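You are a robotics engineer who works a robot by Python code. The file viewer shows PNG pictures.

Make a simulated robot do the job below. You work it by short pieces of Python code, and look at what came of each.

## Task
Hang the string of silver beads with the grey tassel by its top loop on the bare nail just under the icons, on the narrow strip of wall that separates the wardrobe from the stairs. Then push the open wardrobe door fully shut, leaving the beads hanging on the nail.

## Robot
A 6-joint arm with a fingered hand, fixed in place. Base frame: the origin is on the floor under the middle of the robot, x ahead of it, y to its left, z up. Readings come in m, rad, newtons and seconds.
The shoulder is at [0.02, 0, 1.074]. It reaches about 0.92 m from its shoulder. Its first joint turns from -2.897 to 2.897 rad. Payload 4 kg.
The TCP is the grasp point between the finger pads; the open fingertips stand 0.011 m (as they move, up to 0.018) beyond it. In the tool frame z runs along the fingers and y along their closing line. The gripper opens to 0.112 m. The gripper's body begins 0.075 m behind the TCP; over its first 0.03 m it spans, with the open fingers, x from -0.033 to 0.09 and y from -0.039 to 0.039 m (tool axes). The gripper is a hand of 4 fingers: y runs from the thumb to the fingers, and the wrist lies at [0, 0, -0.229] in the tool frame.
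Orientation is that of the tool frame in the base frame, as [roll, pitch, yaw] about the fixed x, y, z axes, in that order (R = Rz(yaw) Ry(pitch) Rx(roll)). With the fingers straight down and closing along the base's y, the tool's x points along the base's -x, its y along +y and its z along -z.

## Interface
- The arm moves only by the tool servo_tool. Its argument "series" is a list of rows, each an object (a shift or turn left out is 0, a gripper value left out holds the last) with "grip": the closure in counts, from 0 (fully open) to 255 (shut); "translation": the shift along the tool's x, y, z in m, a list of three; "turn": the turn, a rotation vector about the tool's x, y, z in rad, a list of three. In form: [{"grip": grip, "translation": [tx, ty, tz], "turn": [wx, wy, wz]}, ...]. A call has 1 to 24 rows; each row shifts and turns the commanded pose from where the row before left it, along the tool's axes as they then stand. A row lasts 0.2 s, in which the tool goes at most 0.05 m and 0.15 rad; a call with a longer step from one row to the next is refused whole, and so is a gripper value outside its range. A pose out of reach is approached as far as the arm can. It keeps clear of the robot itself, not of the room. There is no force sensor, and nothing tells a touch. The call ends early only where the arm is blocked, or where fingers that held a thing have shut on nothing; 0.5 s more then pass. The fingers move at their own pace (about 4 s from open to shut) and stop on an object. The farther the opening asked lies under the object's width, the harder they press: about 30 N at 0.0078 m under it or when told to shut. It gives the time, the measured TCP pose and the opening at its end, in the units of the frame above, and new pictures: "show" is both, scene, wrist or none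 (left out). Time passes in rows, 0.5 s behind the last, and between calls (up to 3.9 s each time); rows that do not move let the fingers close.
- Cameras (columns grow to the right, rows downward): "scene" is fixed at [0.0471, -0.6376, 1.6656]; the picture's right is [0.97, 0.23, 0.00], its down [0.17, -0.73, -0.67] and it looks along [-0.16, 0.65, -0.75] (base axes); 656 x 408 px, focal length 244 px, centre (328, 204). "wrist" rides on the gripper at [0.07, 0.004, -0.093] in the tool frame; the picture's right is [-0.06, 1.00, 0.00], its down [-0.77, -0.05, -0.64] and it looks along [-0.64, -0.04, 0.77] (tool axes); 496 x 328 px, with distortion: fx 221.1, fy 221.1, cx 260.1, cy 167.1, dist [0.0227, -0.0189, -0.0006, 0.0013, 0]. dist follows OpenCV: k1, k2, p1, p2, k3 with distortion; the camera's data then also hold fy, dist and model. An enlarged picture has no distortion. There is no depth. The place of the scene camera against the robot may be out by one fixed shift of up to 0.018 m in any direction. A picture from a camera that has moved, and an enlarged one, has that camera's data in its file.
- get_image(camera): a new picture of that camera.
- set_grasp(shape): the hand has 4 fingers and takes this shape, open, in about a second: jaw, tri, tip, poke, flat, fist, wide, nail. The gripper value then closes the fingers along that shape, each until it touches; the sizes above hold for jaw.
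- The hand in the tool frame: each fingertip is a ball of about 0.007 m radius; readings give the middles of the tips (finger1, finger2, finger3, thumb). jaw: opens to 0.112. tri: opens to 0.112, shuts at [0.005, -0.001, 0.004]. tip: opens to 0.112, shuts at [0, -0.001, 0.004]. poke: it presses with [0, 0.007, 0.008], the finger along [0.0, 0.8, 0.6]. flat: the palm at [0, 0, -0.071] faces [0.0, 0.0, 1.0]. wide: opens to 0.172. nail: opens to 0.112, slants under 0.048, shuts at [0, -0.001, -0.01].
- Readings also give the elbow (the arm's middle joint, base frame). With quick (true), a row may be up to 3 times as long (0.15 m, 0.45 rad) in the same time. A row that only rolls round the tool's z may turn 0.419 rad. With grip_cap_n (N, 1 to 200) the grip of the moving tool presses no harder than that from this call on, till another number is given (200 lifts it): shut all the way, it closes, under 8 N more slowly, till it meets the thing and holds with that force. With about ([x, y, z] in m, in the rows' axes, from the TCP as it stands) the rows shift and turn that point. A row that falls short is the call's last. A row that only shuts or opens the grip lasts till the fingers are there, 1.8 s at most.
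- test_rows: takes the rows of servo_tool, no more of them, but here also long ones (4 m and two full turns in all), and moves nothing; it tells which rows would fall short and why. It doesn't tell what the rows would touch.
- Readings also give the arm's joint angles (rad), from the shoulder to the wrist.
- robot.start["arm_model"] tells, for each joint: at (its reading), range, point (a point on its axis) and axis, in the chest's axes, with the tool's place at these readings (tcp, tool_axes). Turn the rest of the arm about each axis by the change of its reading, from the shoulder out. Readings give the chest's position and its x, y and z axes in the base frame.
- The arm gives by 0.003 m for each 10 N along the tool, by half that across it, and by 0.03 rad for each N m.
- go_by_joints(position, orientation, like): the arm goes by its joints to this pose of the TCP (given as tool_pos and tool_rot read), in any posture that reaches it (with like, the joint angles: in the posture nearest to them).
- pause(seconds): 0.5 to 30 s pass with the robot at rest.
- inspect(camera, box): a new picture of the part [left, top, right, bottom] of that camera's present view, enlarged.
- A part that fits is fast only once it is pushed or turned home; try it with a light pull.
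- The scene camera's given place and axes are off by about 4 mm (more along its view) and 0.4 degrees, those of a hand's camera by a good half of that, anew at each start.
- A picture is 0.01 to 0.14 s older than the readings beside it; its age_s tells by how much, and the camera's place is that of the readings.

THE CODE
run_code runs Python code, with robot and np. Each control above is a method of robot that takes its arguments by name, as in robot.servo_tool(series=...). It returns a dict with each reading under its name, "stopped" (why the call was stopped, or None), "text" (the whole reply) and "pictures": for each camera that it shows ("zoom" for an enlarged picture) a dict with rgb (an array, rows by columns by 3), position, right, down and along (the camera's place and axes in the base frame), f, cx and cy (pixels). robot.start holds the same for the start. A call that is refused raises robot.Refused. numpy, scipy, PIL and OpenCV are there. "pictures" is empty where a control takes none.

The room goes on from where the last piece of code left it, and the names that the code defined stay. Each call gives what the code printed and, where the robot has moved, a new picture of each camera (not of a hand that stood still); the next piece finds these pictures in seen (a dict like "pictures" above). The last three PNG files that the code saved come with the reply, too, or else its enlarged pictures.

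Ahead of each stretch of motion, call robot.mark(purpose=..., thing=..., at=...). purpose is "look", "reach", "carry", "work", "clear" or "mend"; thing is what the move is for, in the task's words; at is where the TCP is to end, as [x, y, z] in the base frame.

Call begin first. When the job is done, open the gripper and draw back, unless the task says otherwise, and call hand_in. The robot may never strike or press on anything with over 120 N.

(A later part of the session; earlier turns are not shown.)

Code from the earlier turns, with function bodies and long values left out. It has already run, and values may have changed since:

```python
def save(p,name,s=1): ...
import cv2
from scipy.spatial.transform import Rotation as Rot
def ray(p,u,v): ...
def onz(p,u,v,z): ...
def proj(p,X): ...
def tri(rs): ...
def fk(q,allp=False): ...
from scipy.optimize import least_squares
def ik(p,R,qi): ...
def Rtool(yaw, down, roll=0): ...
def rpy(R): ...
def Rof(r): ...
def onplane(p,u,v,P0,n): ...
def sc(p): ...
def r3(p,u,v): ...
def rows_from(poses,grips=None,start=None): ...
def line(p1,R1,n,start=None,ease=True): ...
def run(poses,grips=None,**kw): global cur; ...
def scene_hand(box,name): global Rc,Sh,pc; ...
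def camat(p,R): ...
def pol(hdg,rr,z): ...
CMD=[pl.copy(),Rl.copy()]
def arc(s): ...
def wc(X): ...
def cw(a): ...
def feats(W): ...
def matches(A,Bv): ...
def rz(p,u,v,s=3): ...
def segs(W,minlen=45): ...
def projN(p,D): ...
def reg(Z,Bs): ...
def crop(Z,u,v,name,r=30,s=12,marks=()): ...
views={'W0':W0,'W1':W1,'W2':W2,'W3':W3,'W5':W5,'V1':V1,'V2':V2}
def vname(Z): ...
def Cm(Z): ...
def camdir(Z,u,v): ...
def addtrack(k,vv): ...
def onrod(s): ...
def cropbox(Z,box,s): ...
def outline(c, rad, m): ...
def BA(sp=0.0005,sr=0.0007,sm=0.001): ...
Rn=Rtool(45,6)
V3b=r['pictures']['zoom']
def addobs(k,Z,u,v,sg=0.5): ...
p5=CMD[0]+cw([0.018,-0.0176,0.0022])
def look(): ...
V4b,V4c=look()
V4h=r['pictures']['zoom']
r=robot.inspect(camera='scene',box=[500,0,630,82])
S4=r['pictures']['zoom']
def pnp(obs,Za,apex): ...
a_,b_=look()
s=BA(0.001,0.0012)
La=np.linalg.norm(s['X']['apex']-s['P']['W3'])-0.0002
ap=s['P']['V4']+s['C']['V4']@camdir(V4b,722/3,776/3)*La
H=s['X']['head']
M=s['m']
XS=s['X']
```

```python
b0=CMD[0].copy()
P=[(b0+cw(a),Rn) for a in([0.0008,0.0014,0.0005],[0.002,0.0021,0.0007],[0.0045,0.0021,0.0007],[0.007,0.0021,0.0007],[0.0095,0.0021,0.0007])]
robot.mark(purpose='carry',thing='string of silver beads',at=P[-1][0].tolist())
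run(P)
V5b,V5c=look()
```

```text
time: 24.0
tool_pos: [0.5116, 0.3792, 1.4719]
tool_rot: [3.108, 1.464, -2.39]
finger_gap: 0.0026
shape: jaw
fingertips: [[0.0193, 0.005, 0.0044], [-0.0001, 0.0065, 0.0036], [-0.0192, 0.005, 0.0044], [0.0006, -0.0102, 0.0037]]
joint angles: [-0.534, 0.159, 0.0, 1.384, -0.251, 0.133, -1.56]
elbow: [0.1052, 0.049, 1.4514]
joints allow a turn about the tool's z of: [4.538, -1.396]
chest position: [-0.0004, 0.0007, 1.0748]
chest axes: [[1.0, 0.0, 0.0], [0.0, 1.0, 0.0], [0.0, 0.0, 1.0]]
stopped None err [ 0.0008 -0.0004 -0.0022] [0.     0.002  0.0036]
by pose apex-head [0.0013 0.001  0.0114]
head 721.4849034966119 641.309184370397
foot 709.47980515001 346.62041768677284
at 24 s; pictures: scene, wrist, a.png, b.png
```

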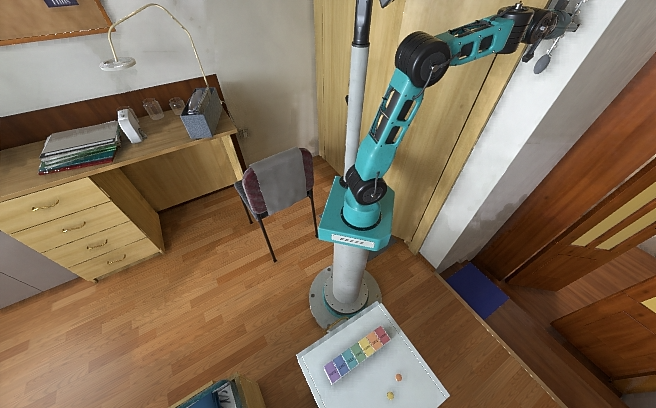

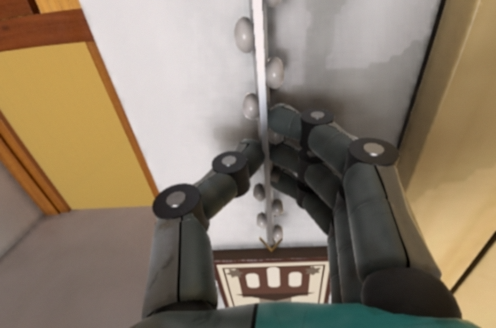

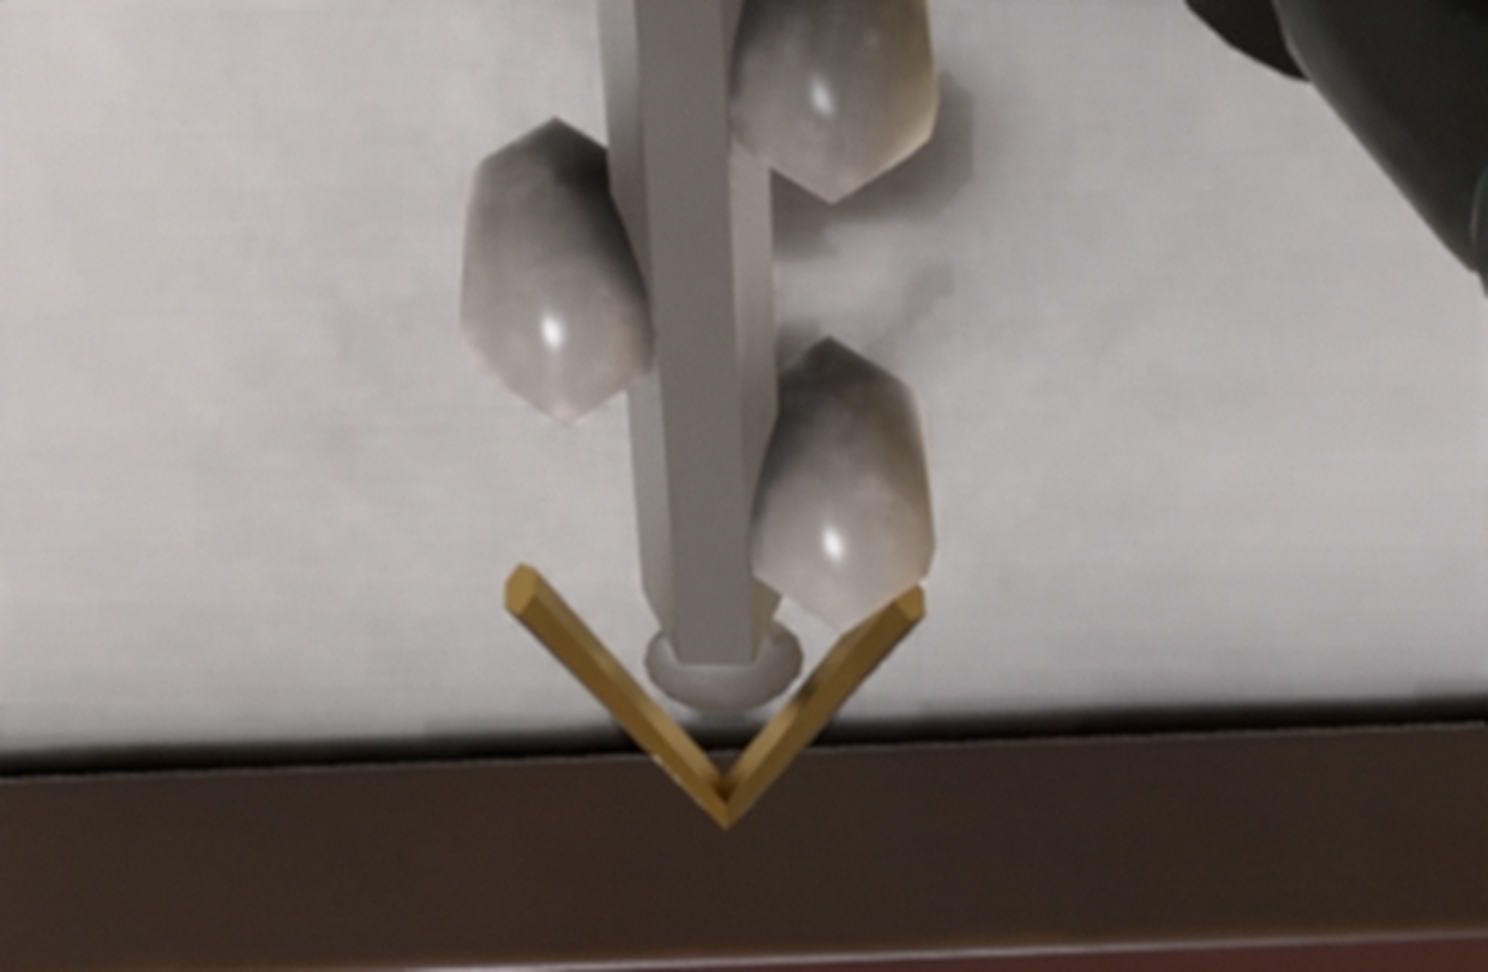

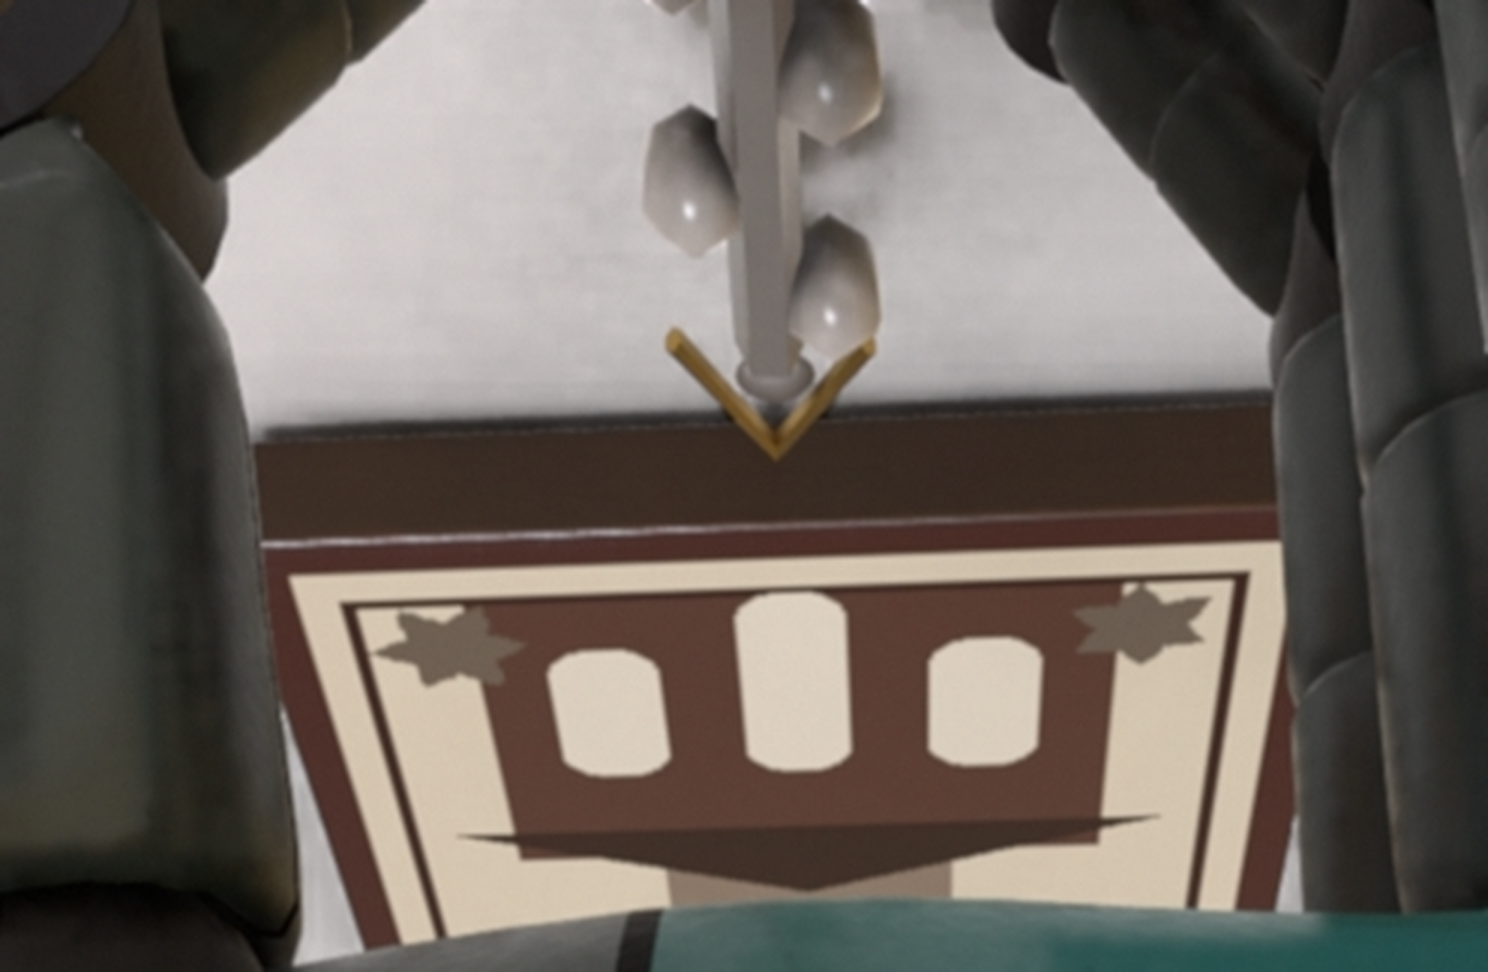

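```python
views['V5']=V5b
for k,Z,u,v in [('icon_in',V5c,288,576),('icon_line',V5c,346,606),('roofL',V5c,520,860),('roofR',V5c,1099,843),('rooftop',V5c,809,892),('starL',V5c,451,648),('starR',V5c,1142,623),('lineR',V5c,1244,575),('head',V5b,724,661)]: addobs(k,Z,u,v,0.7)
s=BA(0.001,0.0012);print('cost',s['cost'],'mount',s['m'])
for k in('V1','V2','V3','V4','V5'): print('  ',k,s['pv'][k],wc(s['P'][k]))
La=np.linalg.norm(s['X']['apex']-s['P']['W3'])-0.0009
ap=s['P']['V5']+s['C']['V5']@camdir(V5b,726/3,803/3)*La
print(' La',La,'head',wc(s['X']['head']),'foot',wc(s['X']['foot']),'apex-head',wc(ap-s['X']['head']))
r=robot.inspect(camera='wrist',box=[180,80,346,190]); V5h=r['pictures']['zoom']
def ana(A,Bv):
    a=cv2.cvtColor(A['rgb'],cv2.COLOR_RGB2GRAY);b=cv2.cvtColor(Bv['rgb'],cv2.COLOR_RGB2GRAY);return np.dstack([a,b,b])
save(ana(V4h,V5h),'a.png',3)
r=robot.inspect(camera='scene',box=[500,0,630,82]); S5=r['pictures']['zoom'];save(S5,'b.png',2)
r=robot.inspect(camera='wrist',box=[255,230,291,254]); save(r['pictures']['zoom'],'c.png',3)
```

```text
cost 152.31277580352963 mount [-0.0008 -0.0016  0.0024 -0.0046 -0.0007  0.0016]
   V1 [ 0.0008  0.0003  0.0004 -0.0001 -0.0002 -0.0001] [ 0.3832 -0.1908  1.4398]
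   V2 [-0.0013 -0.0009 -0.0007  0.0007  0.0001 -0.0001] [ 0.4494 -0.0824  1.439 ]
   V3 [-0.0003  0.0008  0.     -0.0001  0.001   0.0005] [ 0.5036 -0.0764  1.4091]
   V4 [ 0.0012 -0.0004  0.0003 -0.0008 -0.0011 -0.    ] [ 0.5213 -0.0953  1.4118]
   V5 [ 0.0004  0.0004 -0.      0.0003  0.0003 -0.0002] [ 0.5315 -0.0936  1.4125]
 La 0.19127547406239062 head [ 0.6412 -0.0957  1.5569] foot [ 0.6577 -0.0957  1.5567] apex-head [ 0.001  -0.0004  0.0115]
at 24 s; pictures: a.png, b.png, c.png
```

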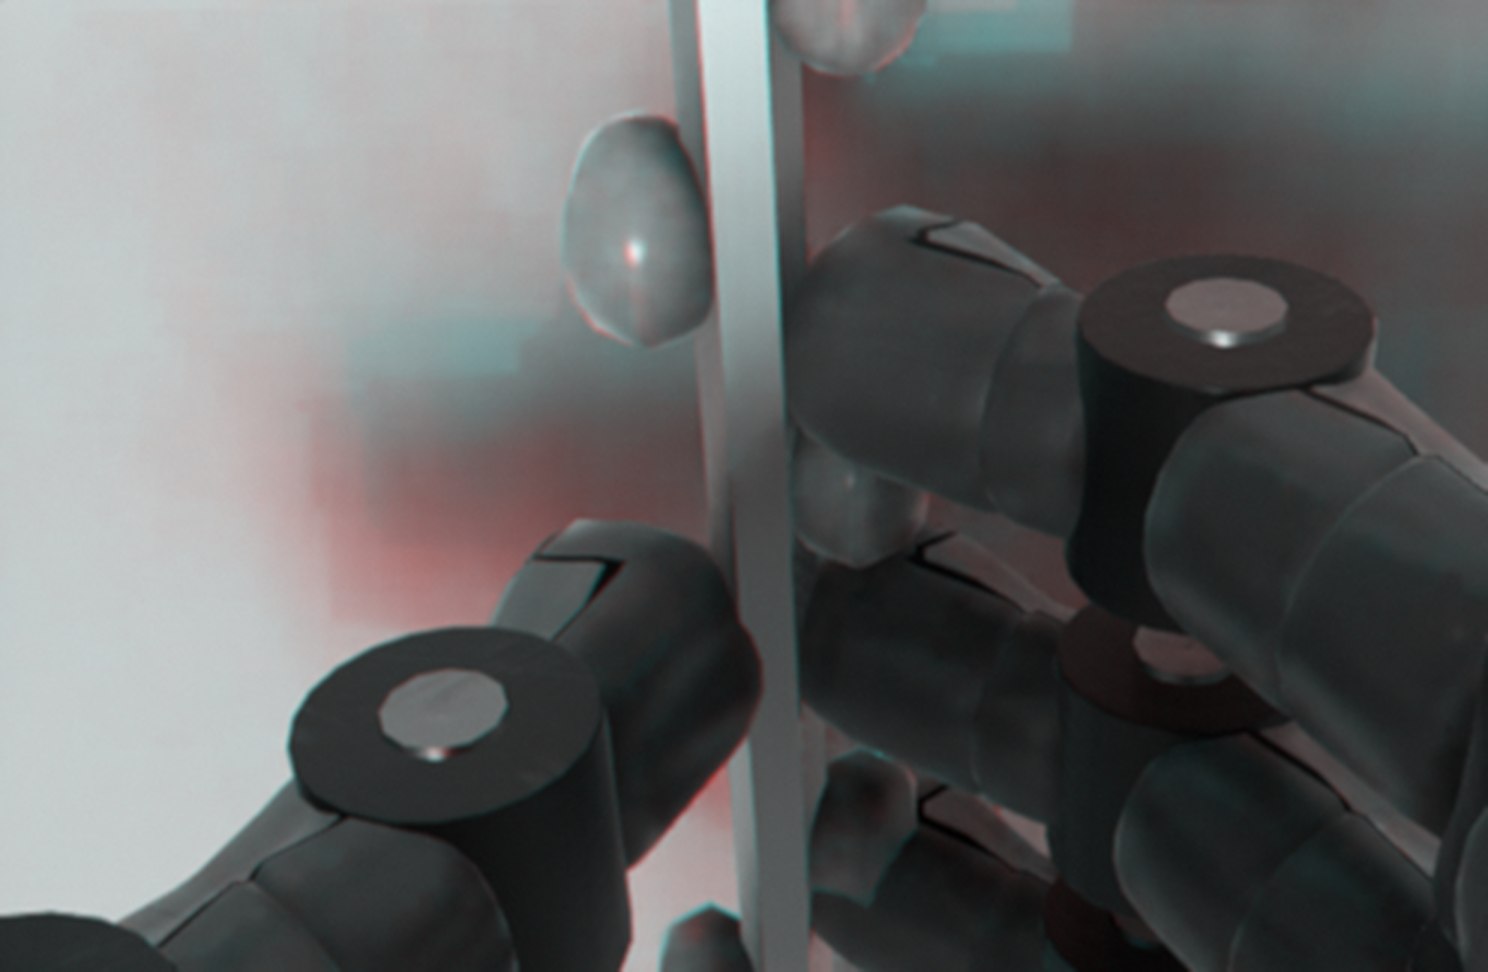

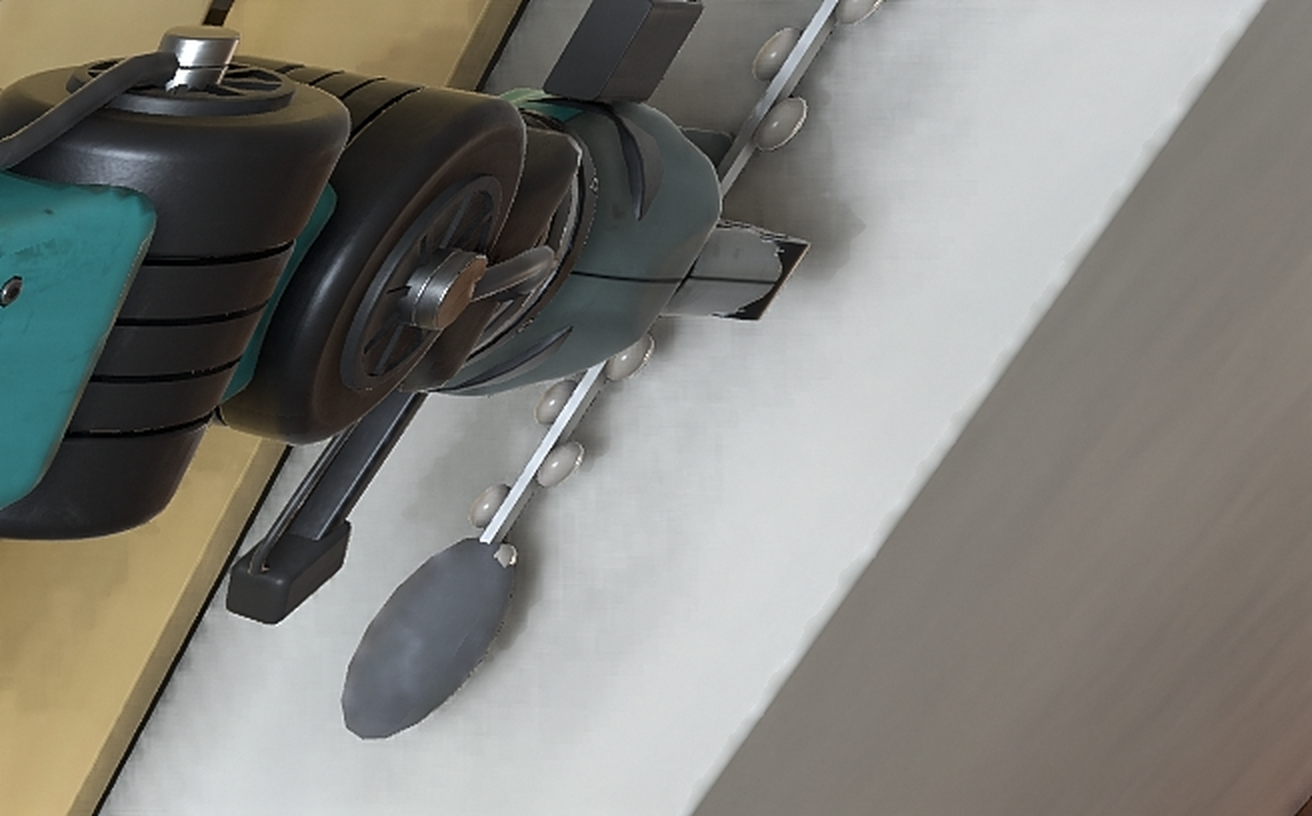

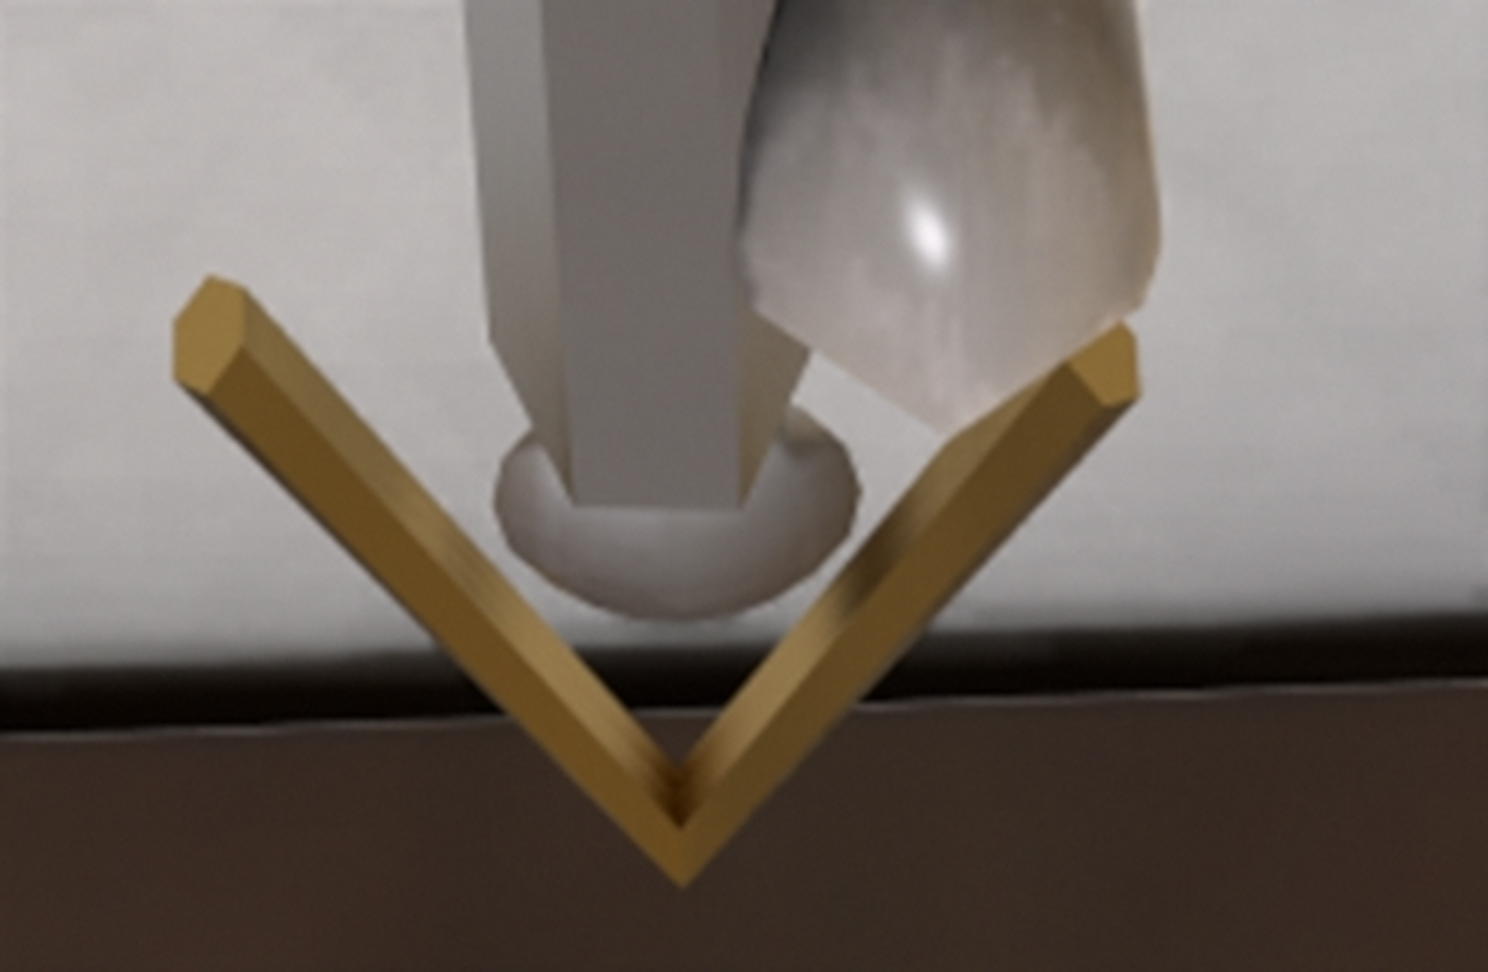

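```python
H=s['X']['head'];M=s['m'];XS=s['X']
b0=CMD[0].copy()
P=[(b0+cw(a),Rn) for a in([0.0014,0,0],[0.0028,0,0])]
robot.mark(purpose='carry',thing='string of silver beads',at=P[-1][0].tolist())
run(P)
V6b,V6c=look()
```

```text
time: 24.6
tool_pos: [0.5141, 0.3822, 1.4722]
tool_rot: [3.11, 1.465, -2.388]
finger_gap: 0.0026
shape: jaw
fingertips: [[0.0193, 0.005, 0.0044], [-0.0001, 0.0065, 0.0036], [-0.0192, 0.005, 0.0044], [0.0006, -0.0102, 0.0037]]
joint angles: [-0.536, 0.166, 0.0, 1.375, -0.25, 0.133, -1.56]
elbow: [0.1073, 0.0518, 1.4536]
joints allow a turn about the tool's z of: [4.538, -1.396]
chest position: [-0.0004, 0.0007, 1.0748]
chest axes: [[1.0, 0.0, 0.0], [0.0, 1.0, 0.0], [0.0, 0.0, 1.0]]
stopped None err [ 0.0013  0.0006 -0.0019] [0.     0.001  0.0034]
by pose apex-head [0.0058 0.0007 0.0107]
head 731.9391615656132 738.9104889231994
foot 719.4893604836325 430.63870483574897
at 25 s; pictures: scene, wrist, a.png, b.png
```

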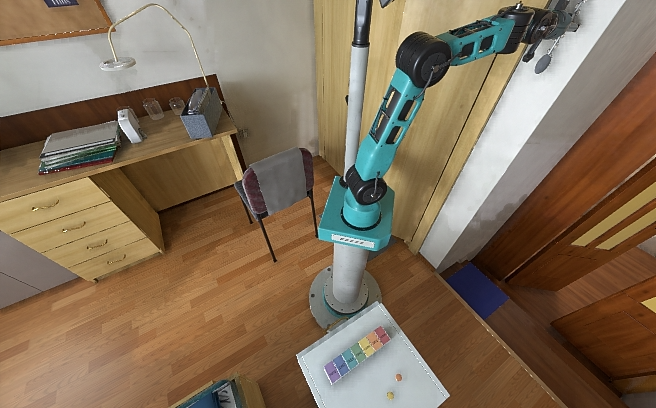

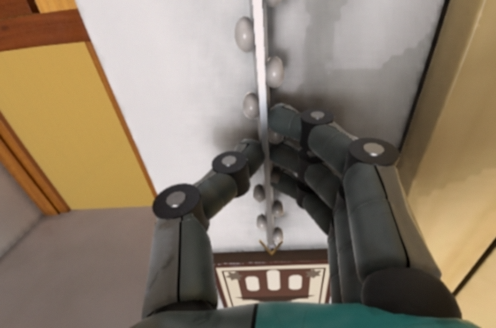

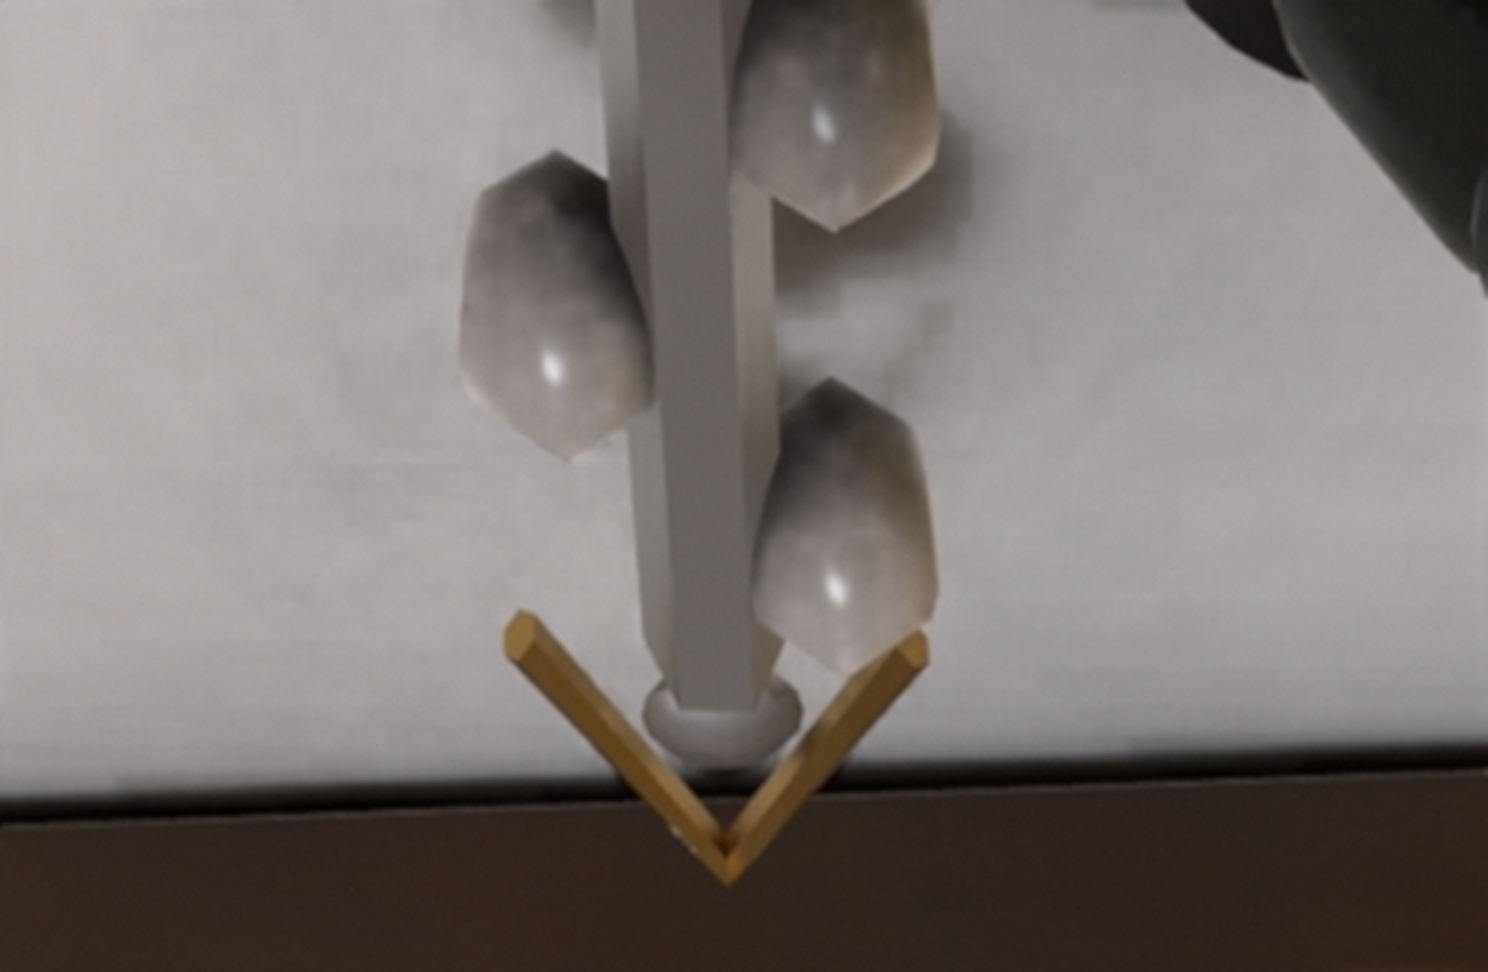

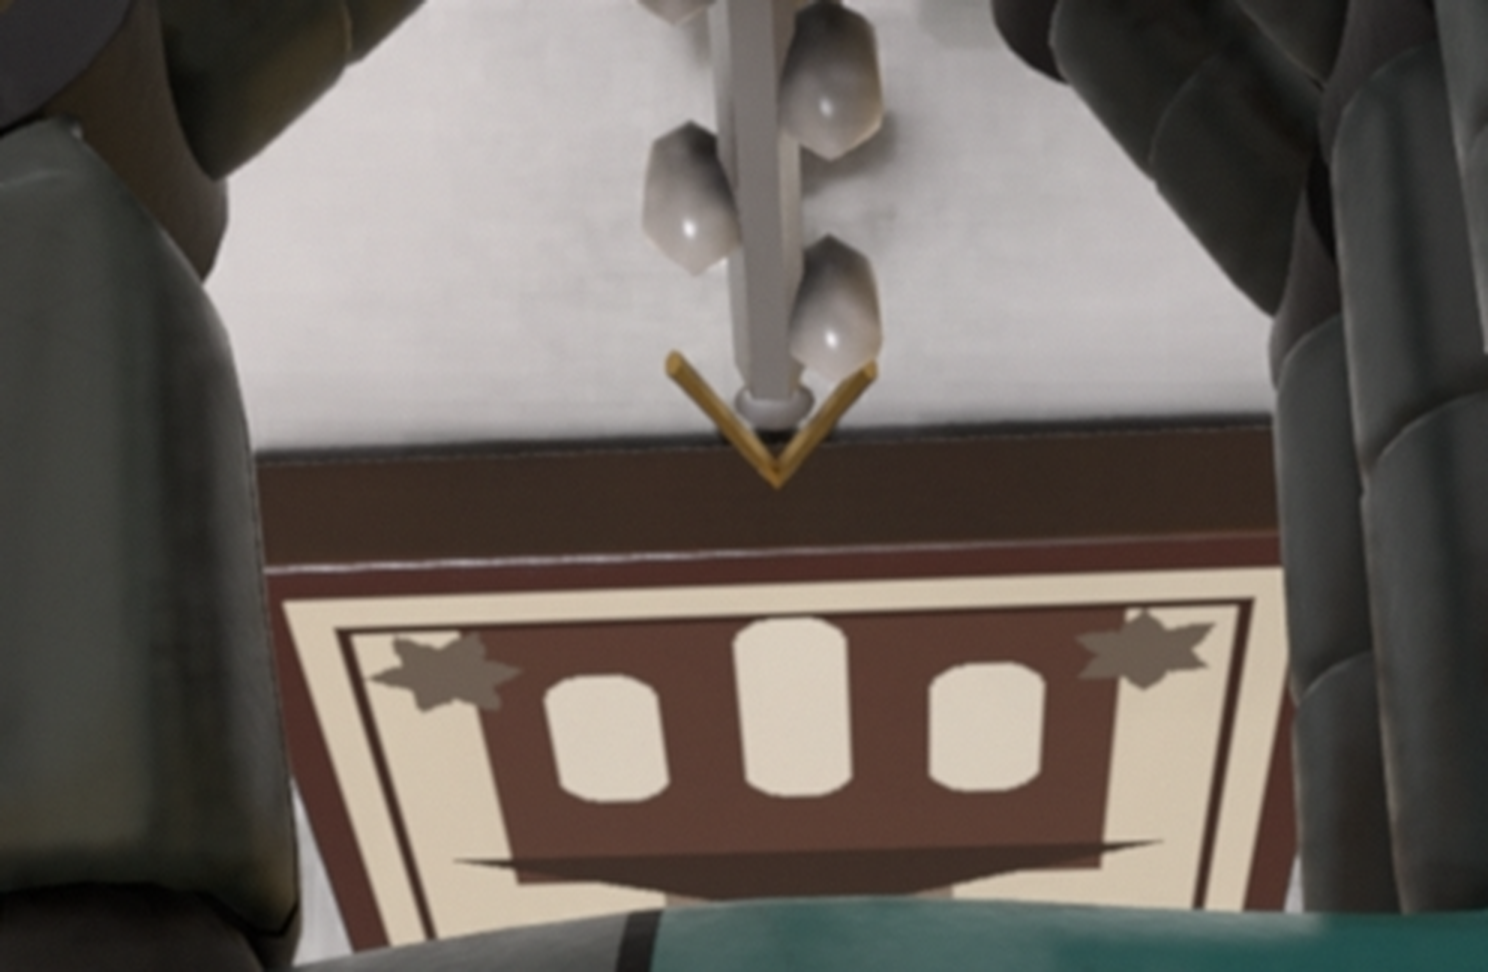

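```python
r=robot.inspect(camera='wrist',box=[180,80,346,190]); V6h=r['pictures']['zoom']
b0=CMD[0].copy()
P=[(b0+cw(a),Rn) for a in([0,0,0.0013],[0,0,0.0026])]
robot.mark(purpose='carry',thing='string of silver beads',at=P[-1][0].tolist())
run(P)
V7b,V7c=look()
r=robot.inspect(camera='wrist',box=[180,80,346,190]); V7h=r['pictures']['zoom'];save(ana(V6h,V7h),'c.png',3)
```

```text
time: 25.4
tool_pos: [0.5128, 0.3823, 1.4742]
tool_rot: [3.108, 1.464, -2.391]
finger_gap: 0.0026
shape: jaw
fingertips: [[0.0193, 0.005, 0.0044], [-0.0001, 0.0065, 0.0036], [-0.0192, 0.005, 0.0044], [0.0006, -0.0102, 0.0037]]
joint angles: [-0.538, 0.168, 0.0, 1.367, -0.248, 0.141, -1.559]
elbow: [0.1073, 0.0518, 1.4536]
joints allow a turn about the tool's z of: [4.538, -1.396]
chest position: [-0.0004, 0.0007, 1.0748]
chest axes: [[1.0, 0.0, 0.0], [0.0, 1.0, 0.0], [0.0, 0.0, 1.0]]
stopped None err [-0.      0.0007 -0.0025] [0.001  0.002  0.0037]
by pose apex-head [0.0046 0.0013 0.012 ]
head 716.3767817737736 697.9209722242944
foot 705.3802691009626 393.3805911582865
at 25 s; pictures: scene, wrist, a.png, b.png, c.png
```

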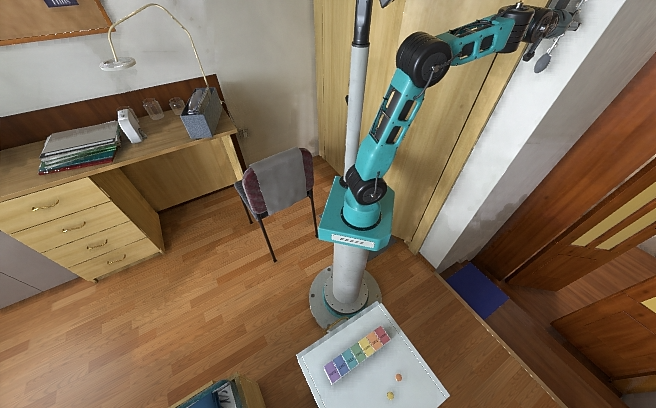

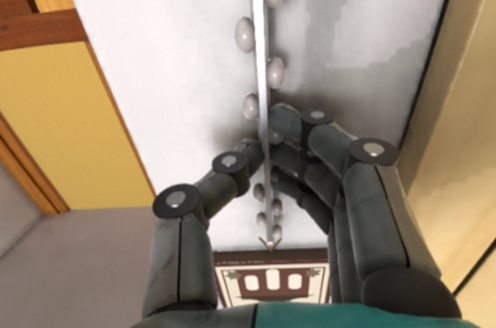

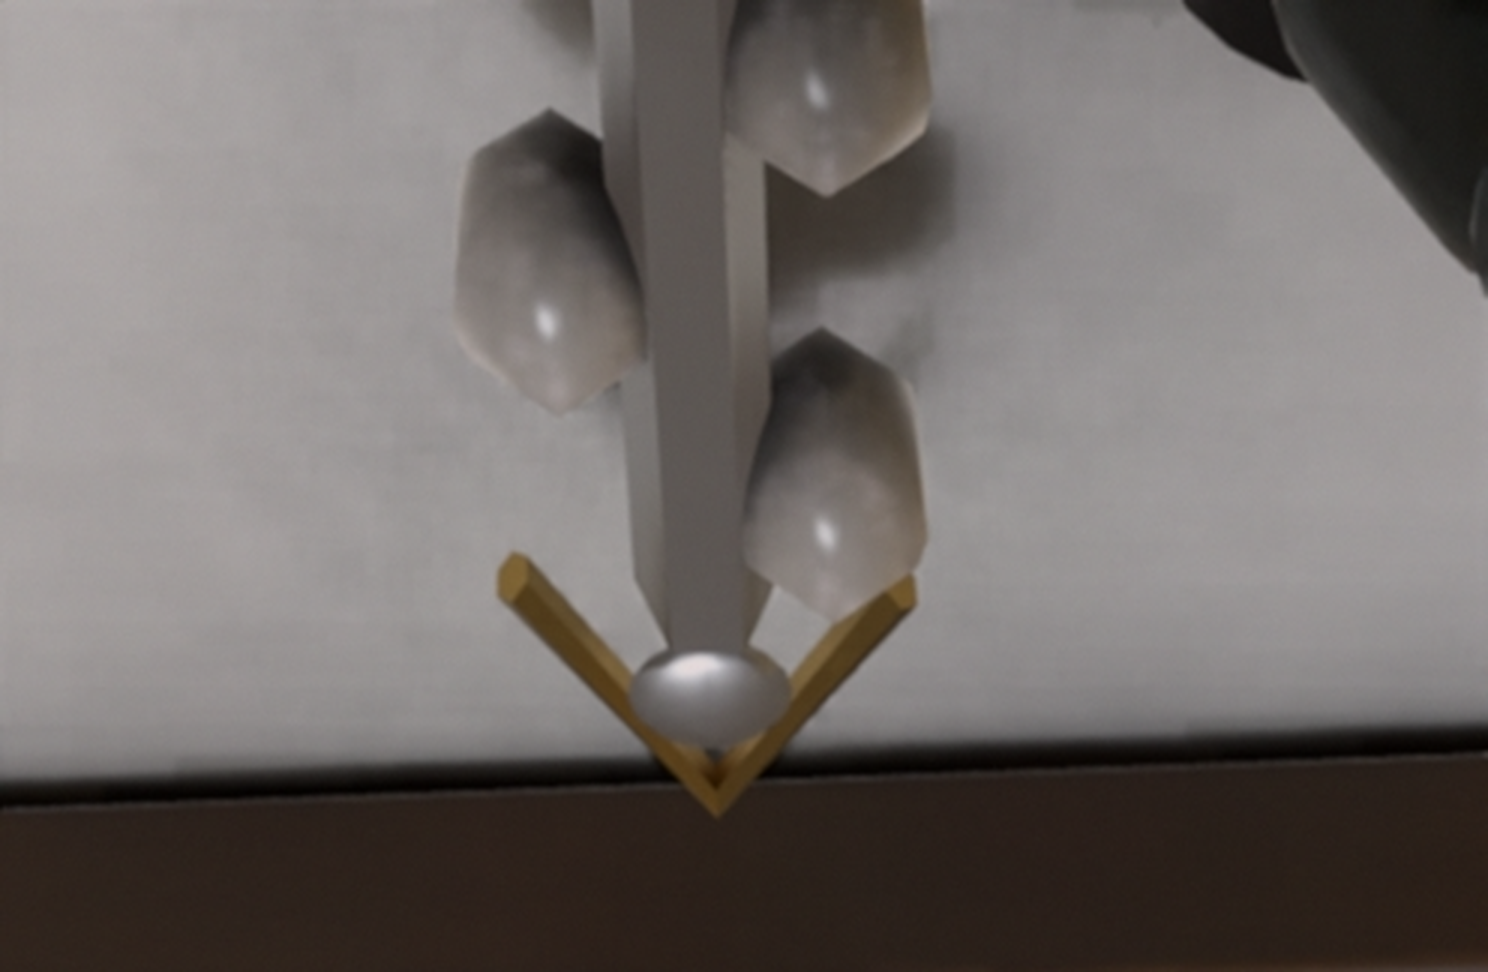

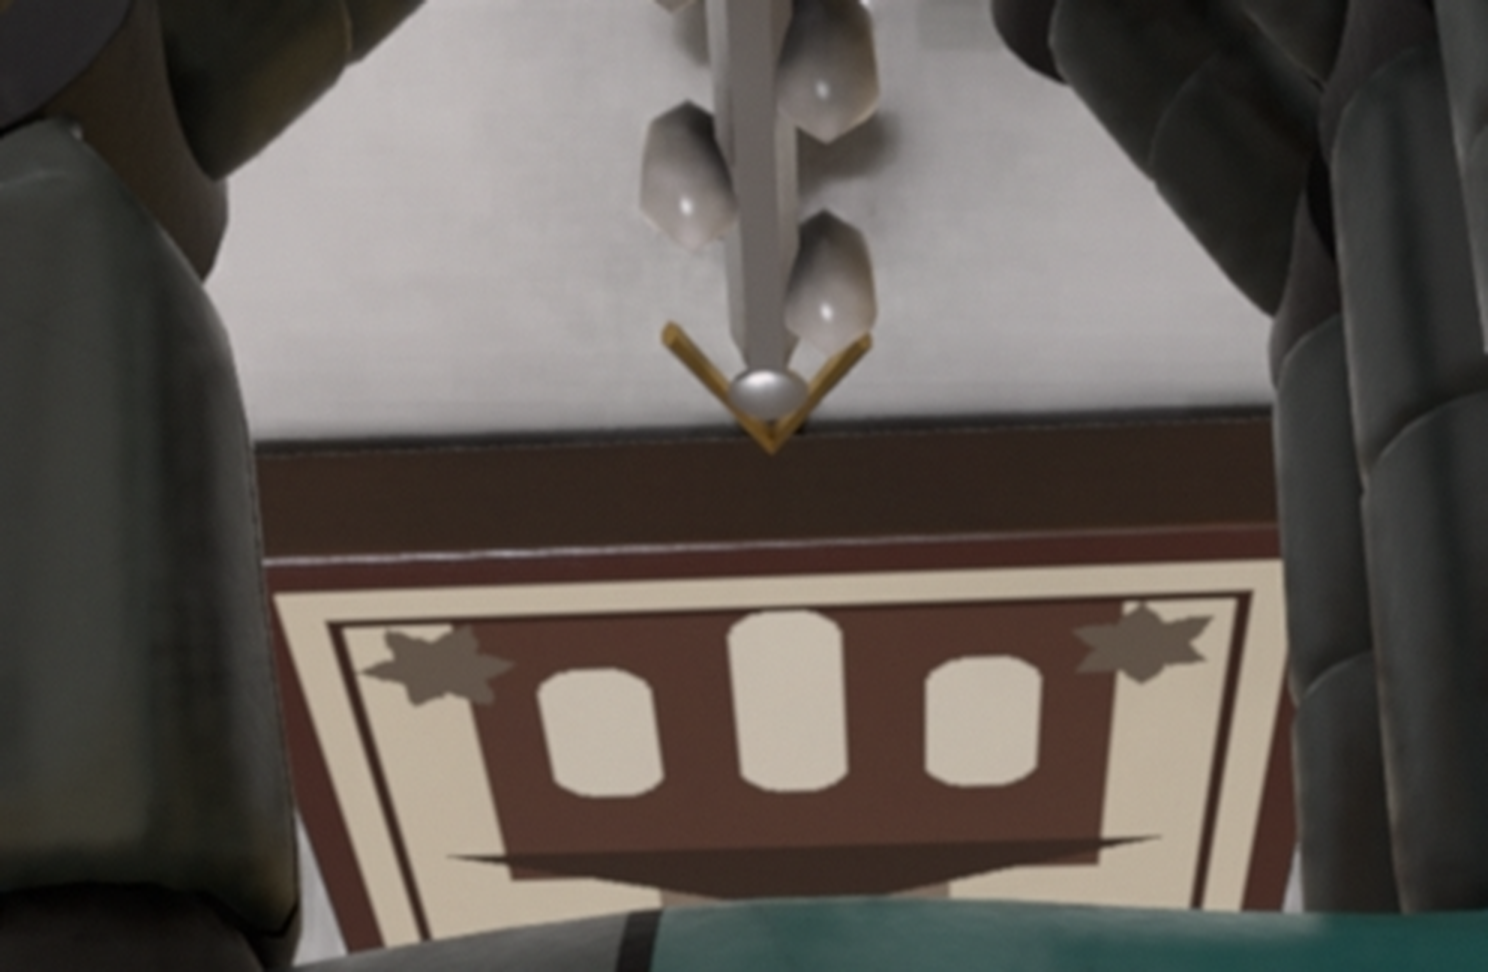

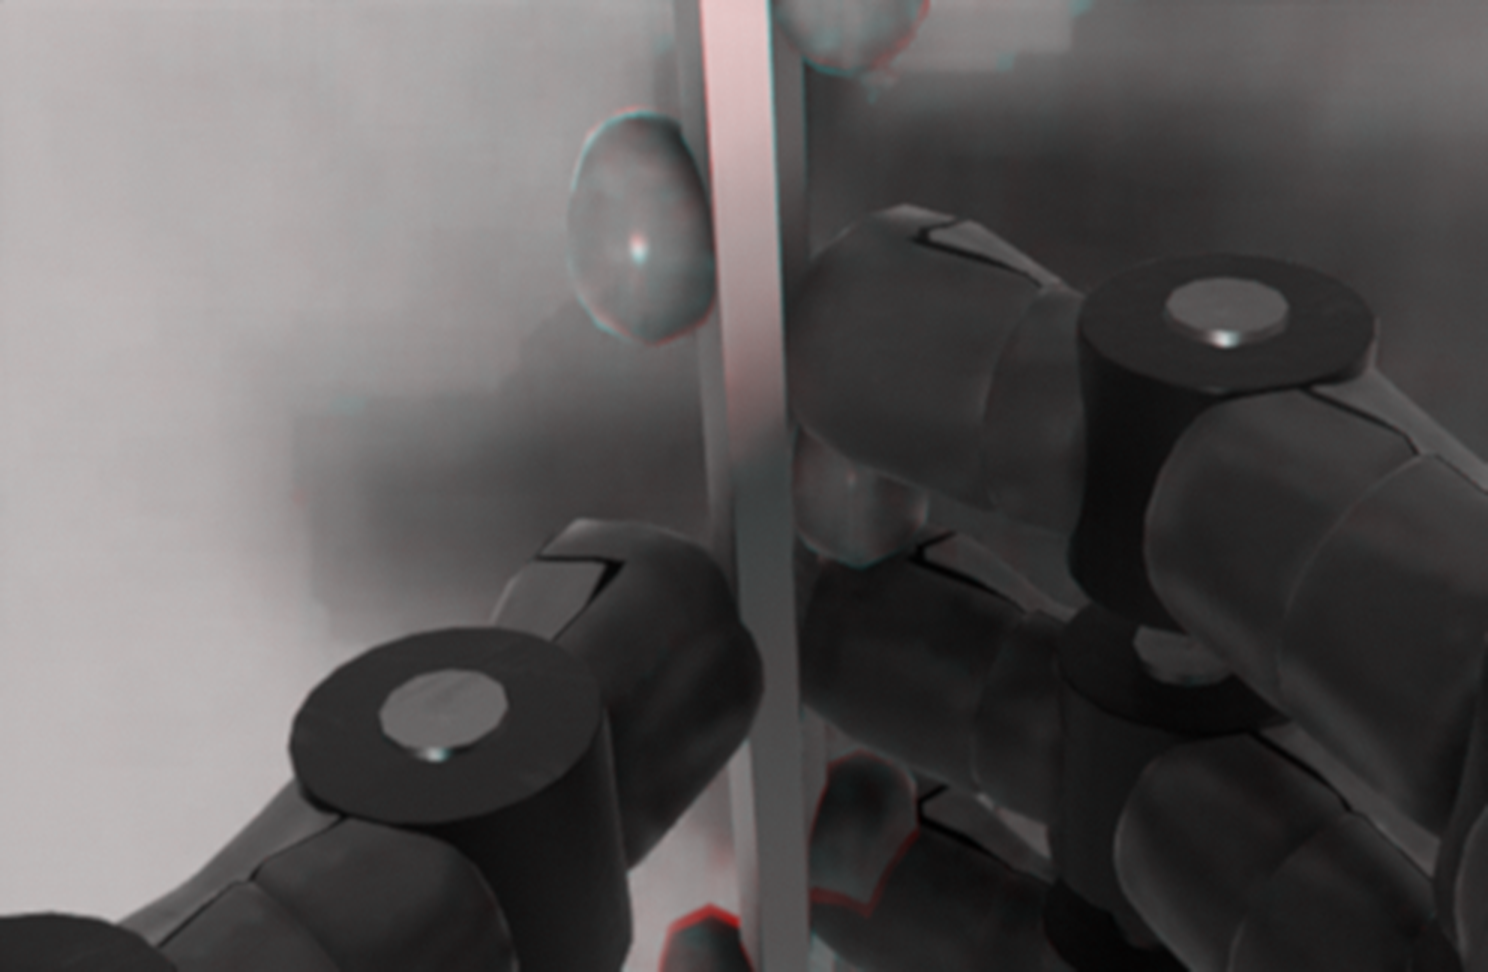

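```python
b0=CMD[0].copy()
P=[(b0+cw(a),Rn) for a in([0.002,0,-0.0003],[0.004,0,-0.001],[0.0057,0,-0.0025],[0.006,0,-0.0045],[0.006,0,-0.0063])]
robot.mark(purpose='carry',thing='string of silver beads',at=P[-1][0].tolist())
run(P)
V8b,V8c=look()
r=robot.inspect(camera='scene',box=[500,0,630,82]); S8=r['pictures']['zoom'];save(S8,'c.png',2)
```

```text
time: 26.8
tool_pos: [0.5181, 0.3855, 1.4699]
tool_rot: [3.113, 1.467, -2.384]
finger_gap: 0.0026
shape: jaw
fingertips: [[0.0193, 0.005, 0.0044], [-0.0001, 0.0065, 0.0036], [-0.0192, 0.005, 0.0044], [0.0006, -0.0102, 0.0037]]
joint angles: [-0.539, 0.182, 0.0, 1.367, -0.246, 0.126, -1.562]
elbow: [0.111, 0.0556, 1.4495]
joints allow a turn about the tool's z of: [4.538, -1.396]
chest position: [-0.0004, 0.0007, 1.0748]
chest axes: [[1.0, 0.0, 0.0], [0.0, 1.0, 0.0], [0.0, 0.0, 1.0]]
stopped None err [ 0.001  -0.0003 -0.0005] [-0.0009 -0.001   0.0029]
by pose apex-head [ 0.0094 -0.0001  0.007 ]
head 757.1029259452821 866.9342394643013
foot 742.8759661685589 546.7440980189017
at 27 s; pictures: scene, wrist, a.png, b.png, c.png
```

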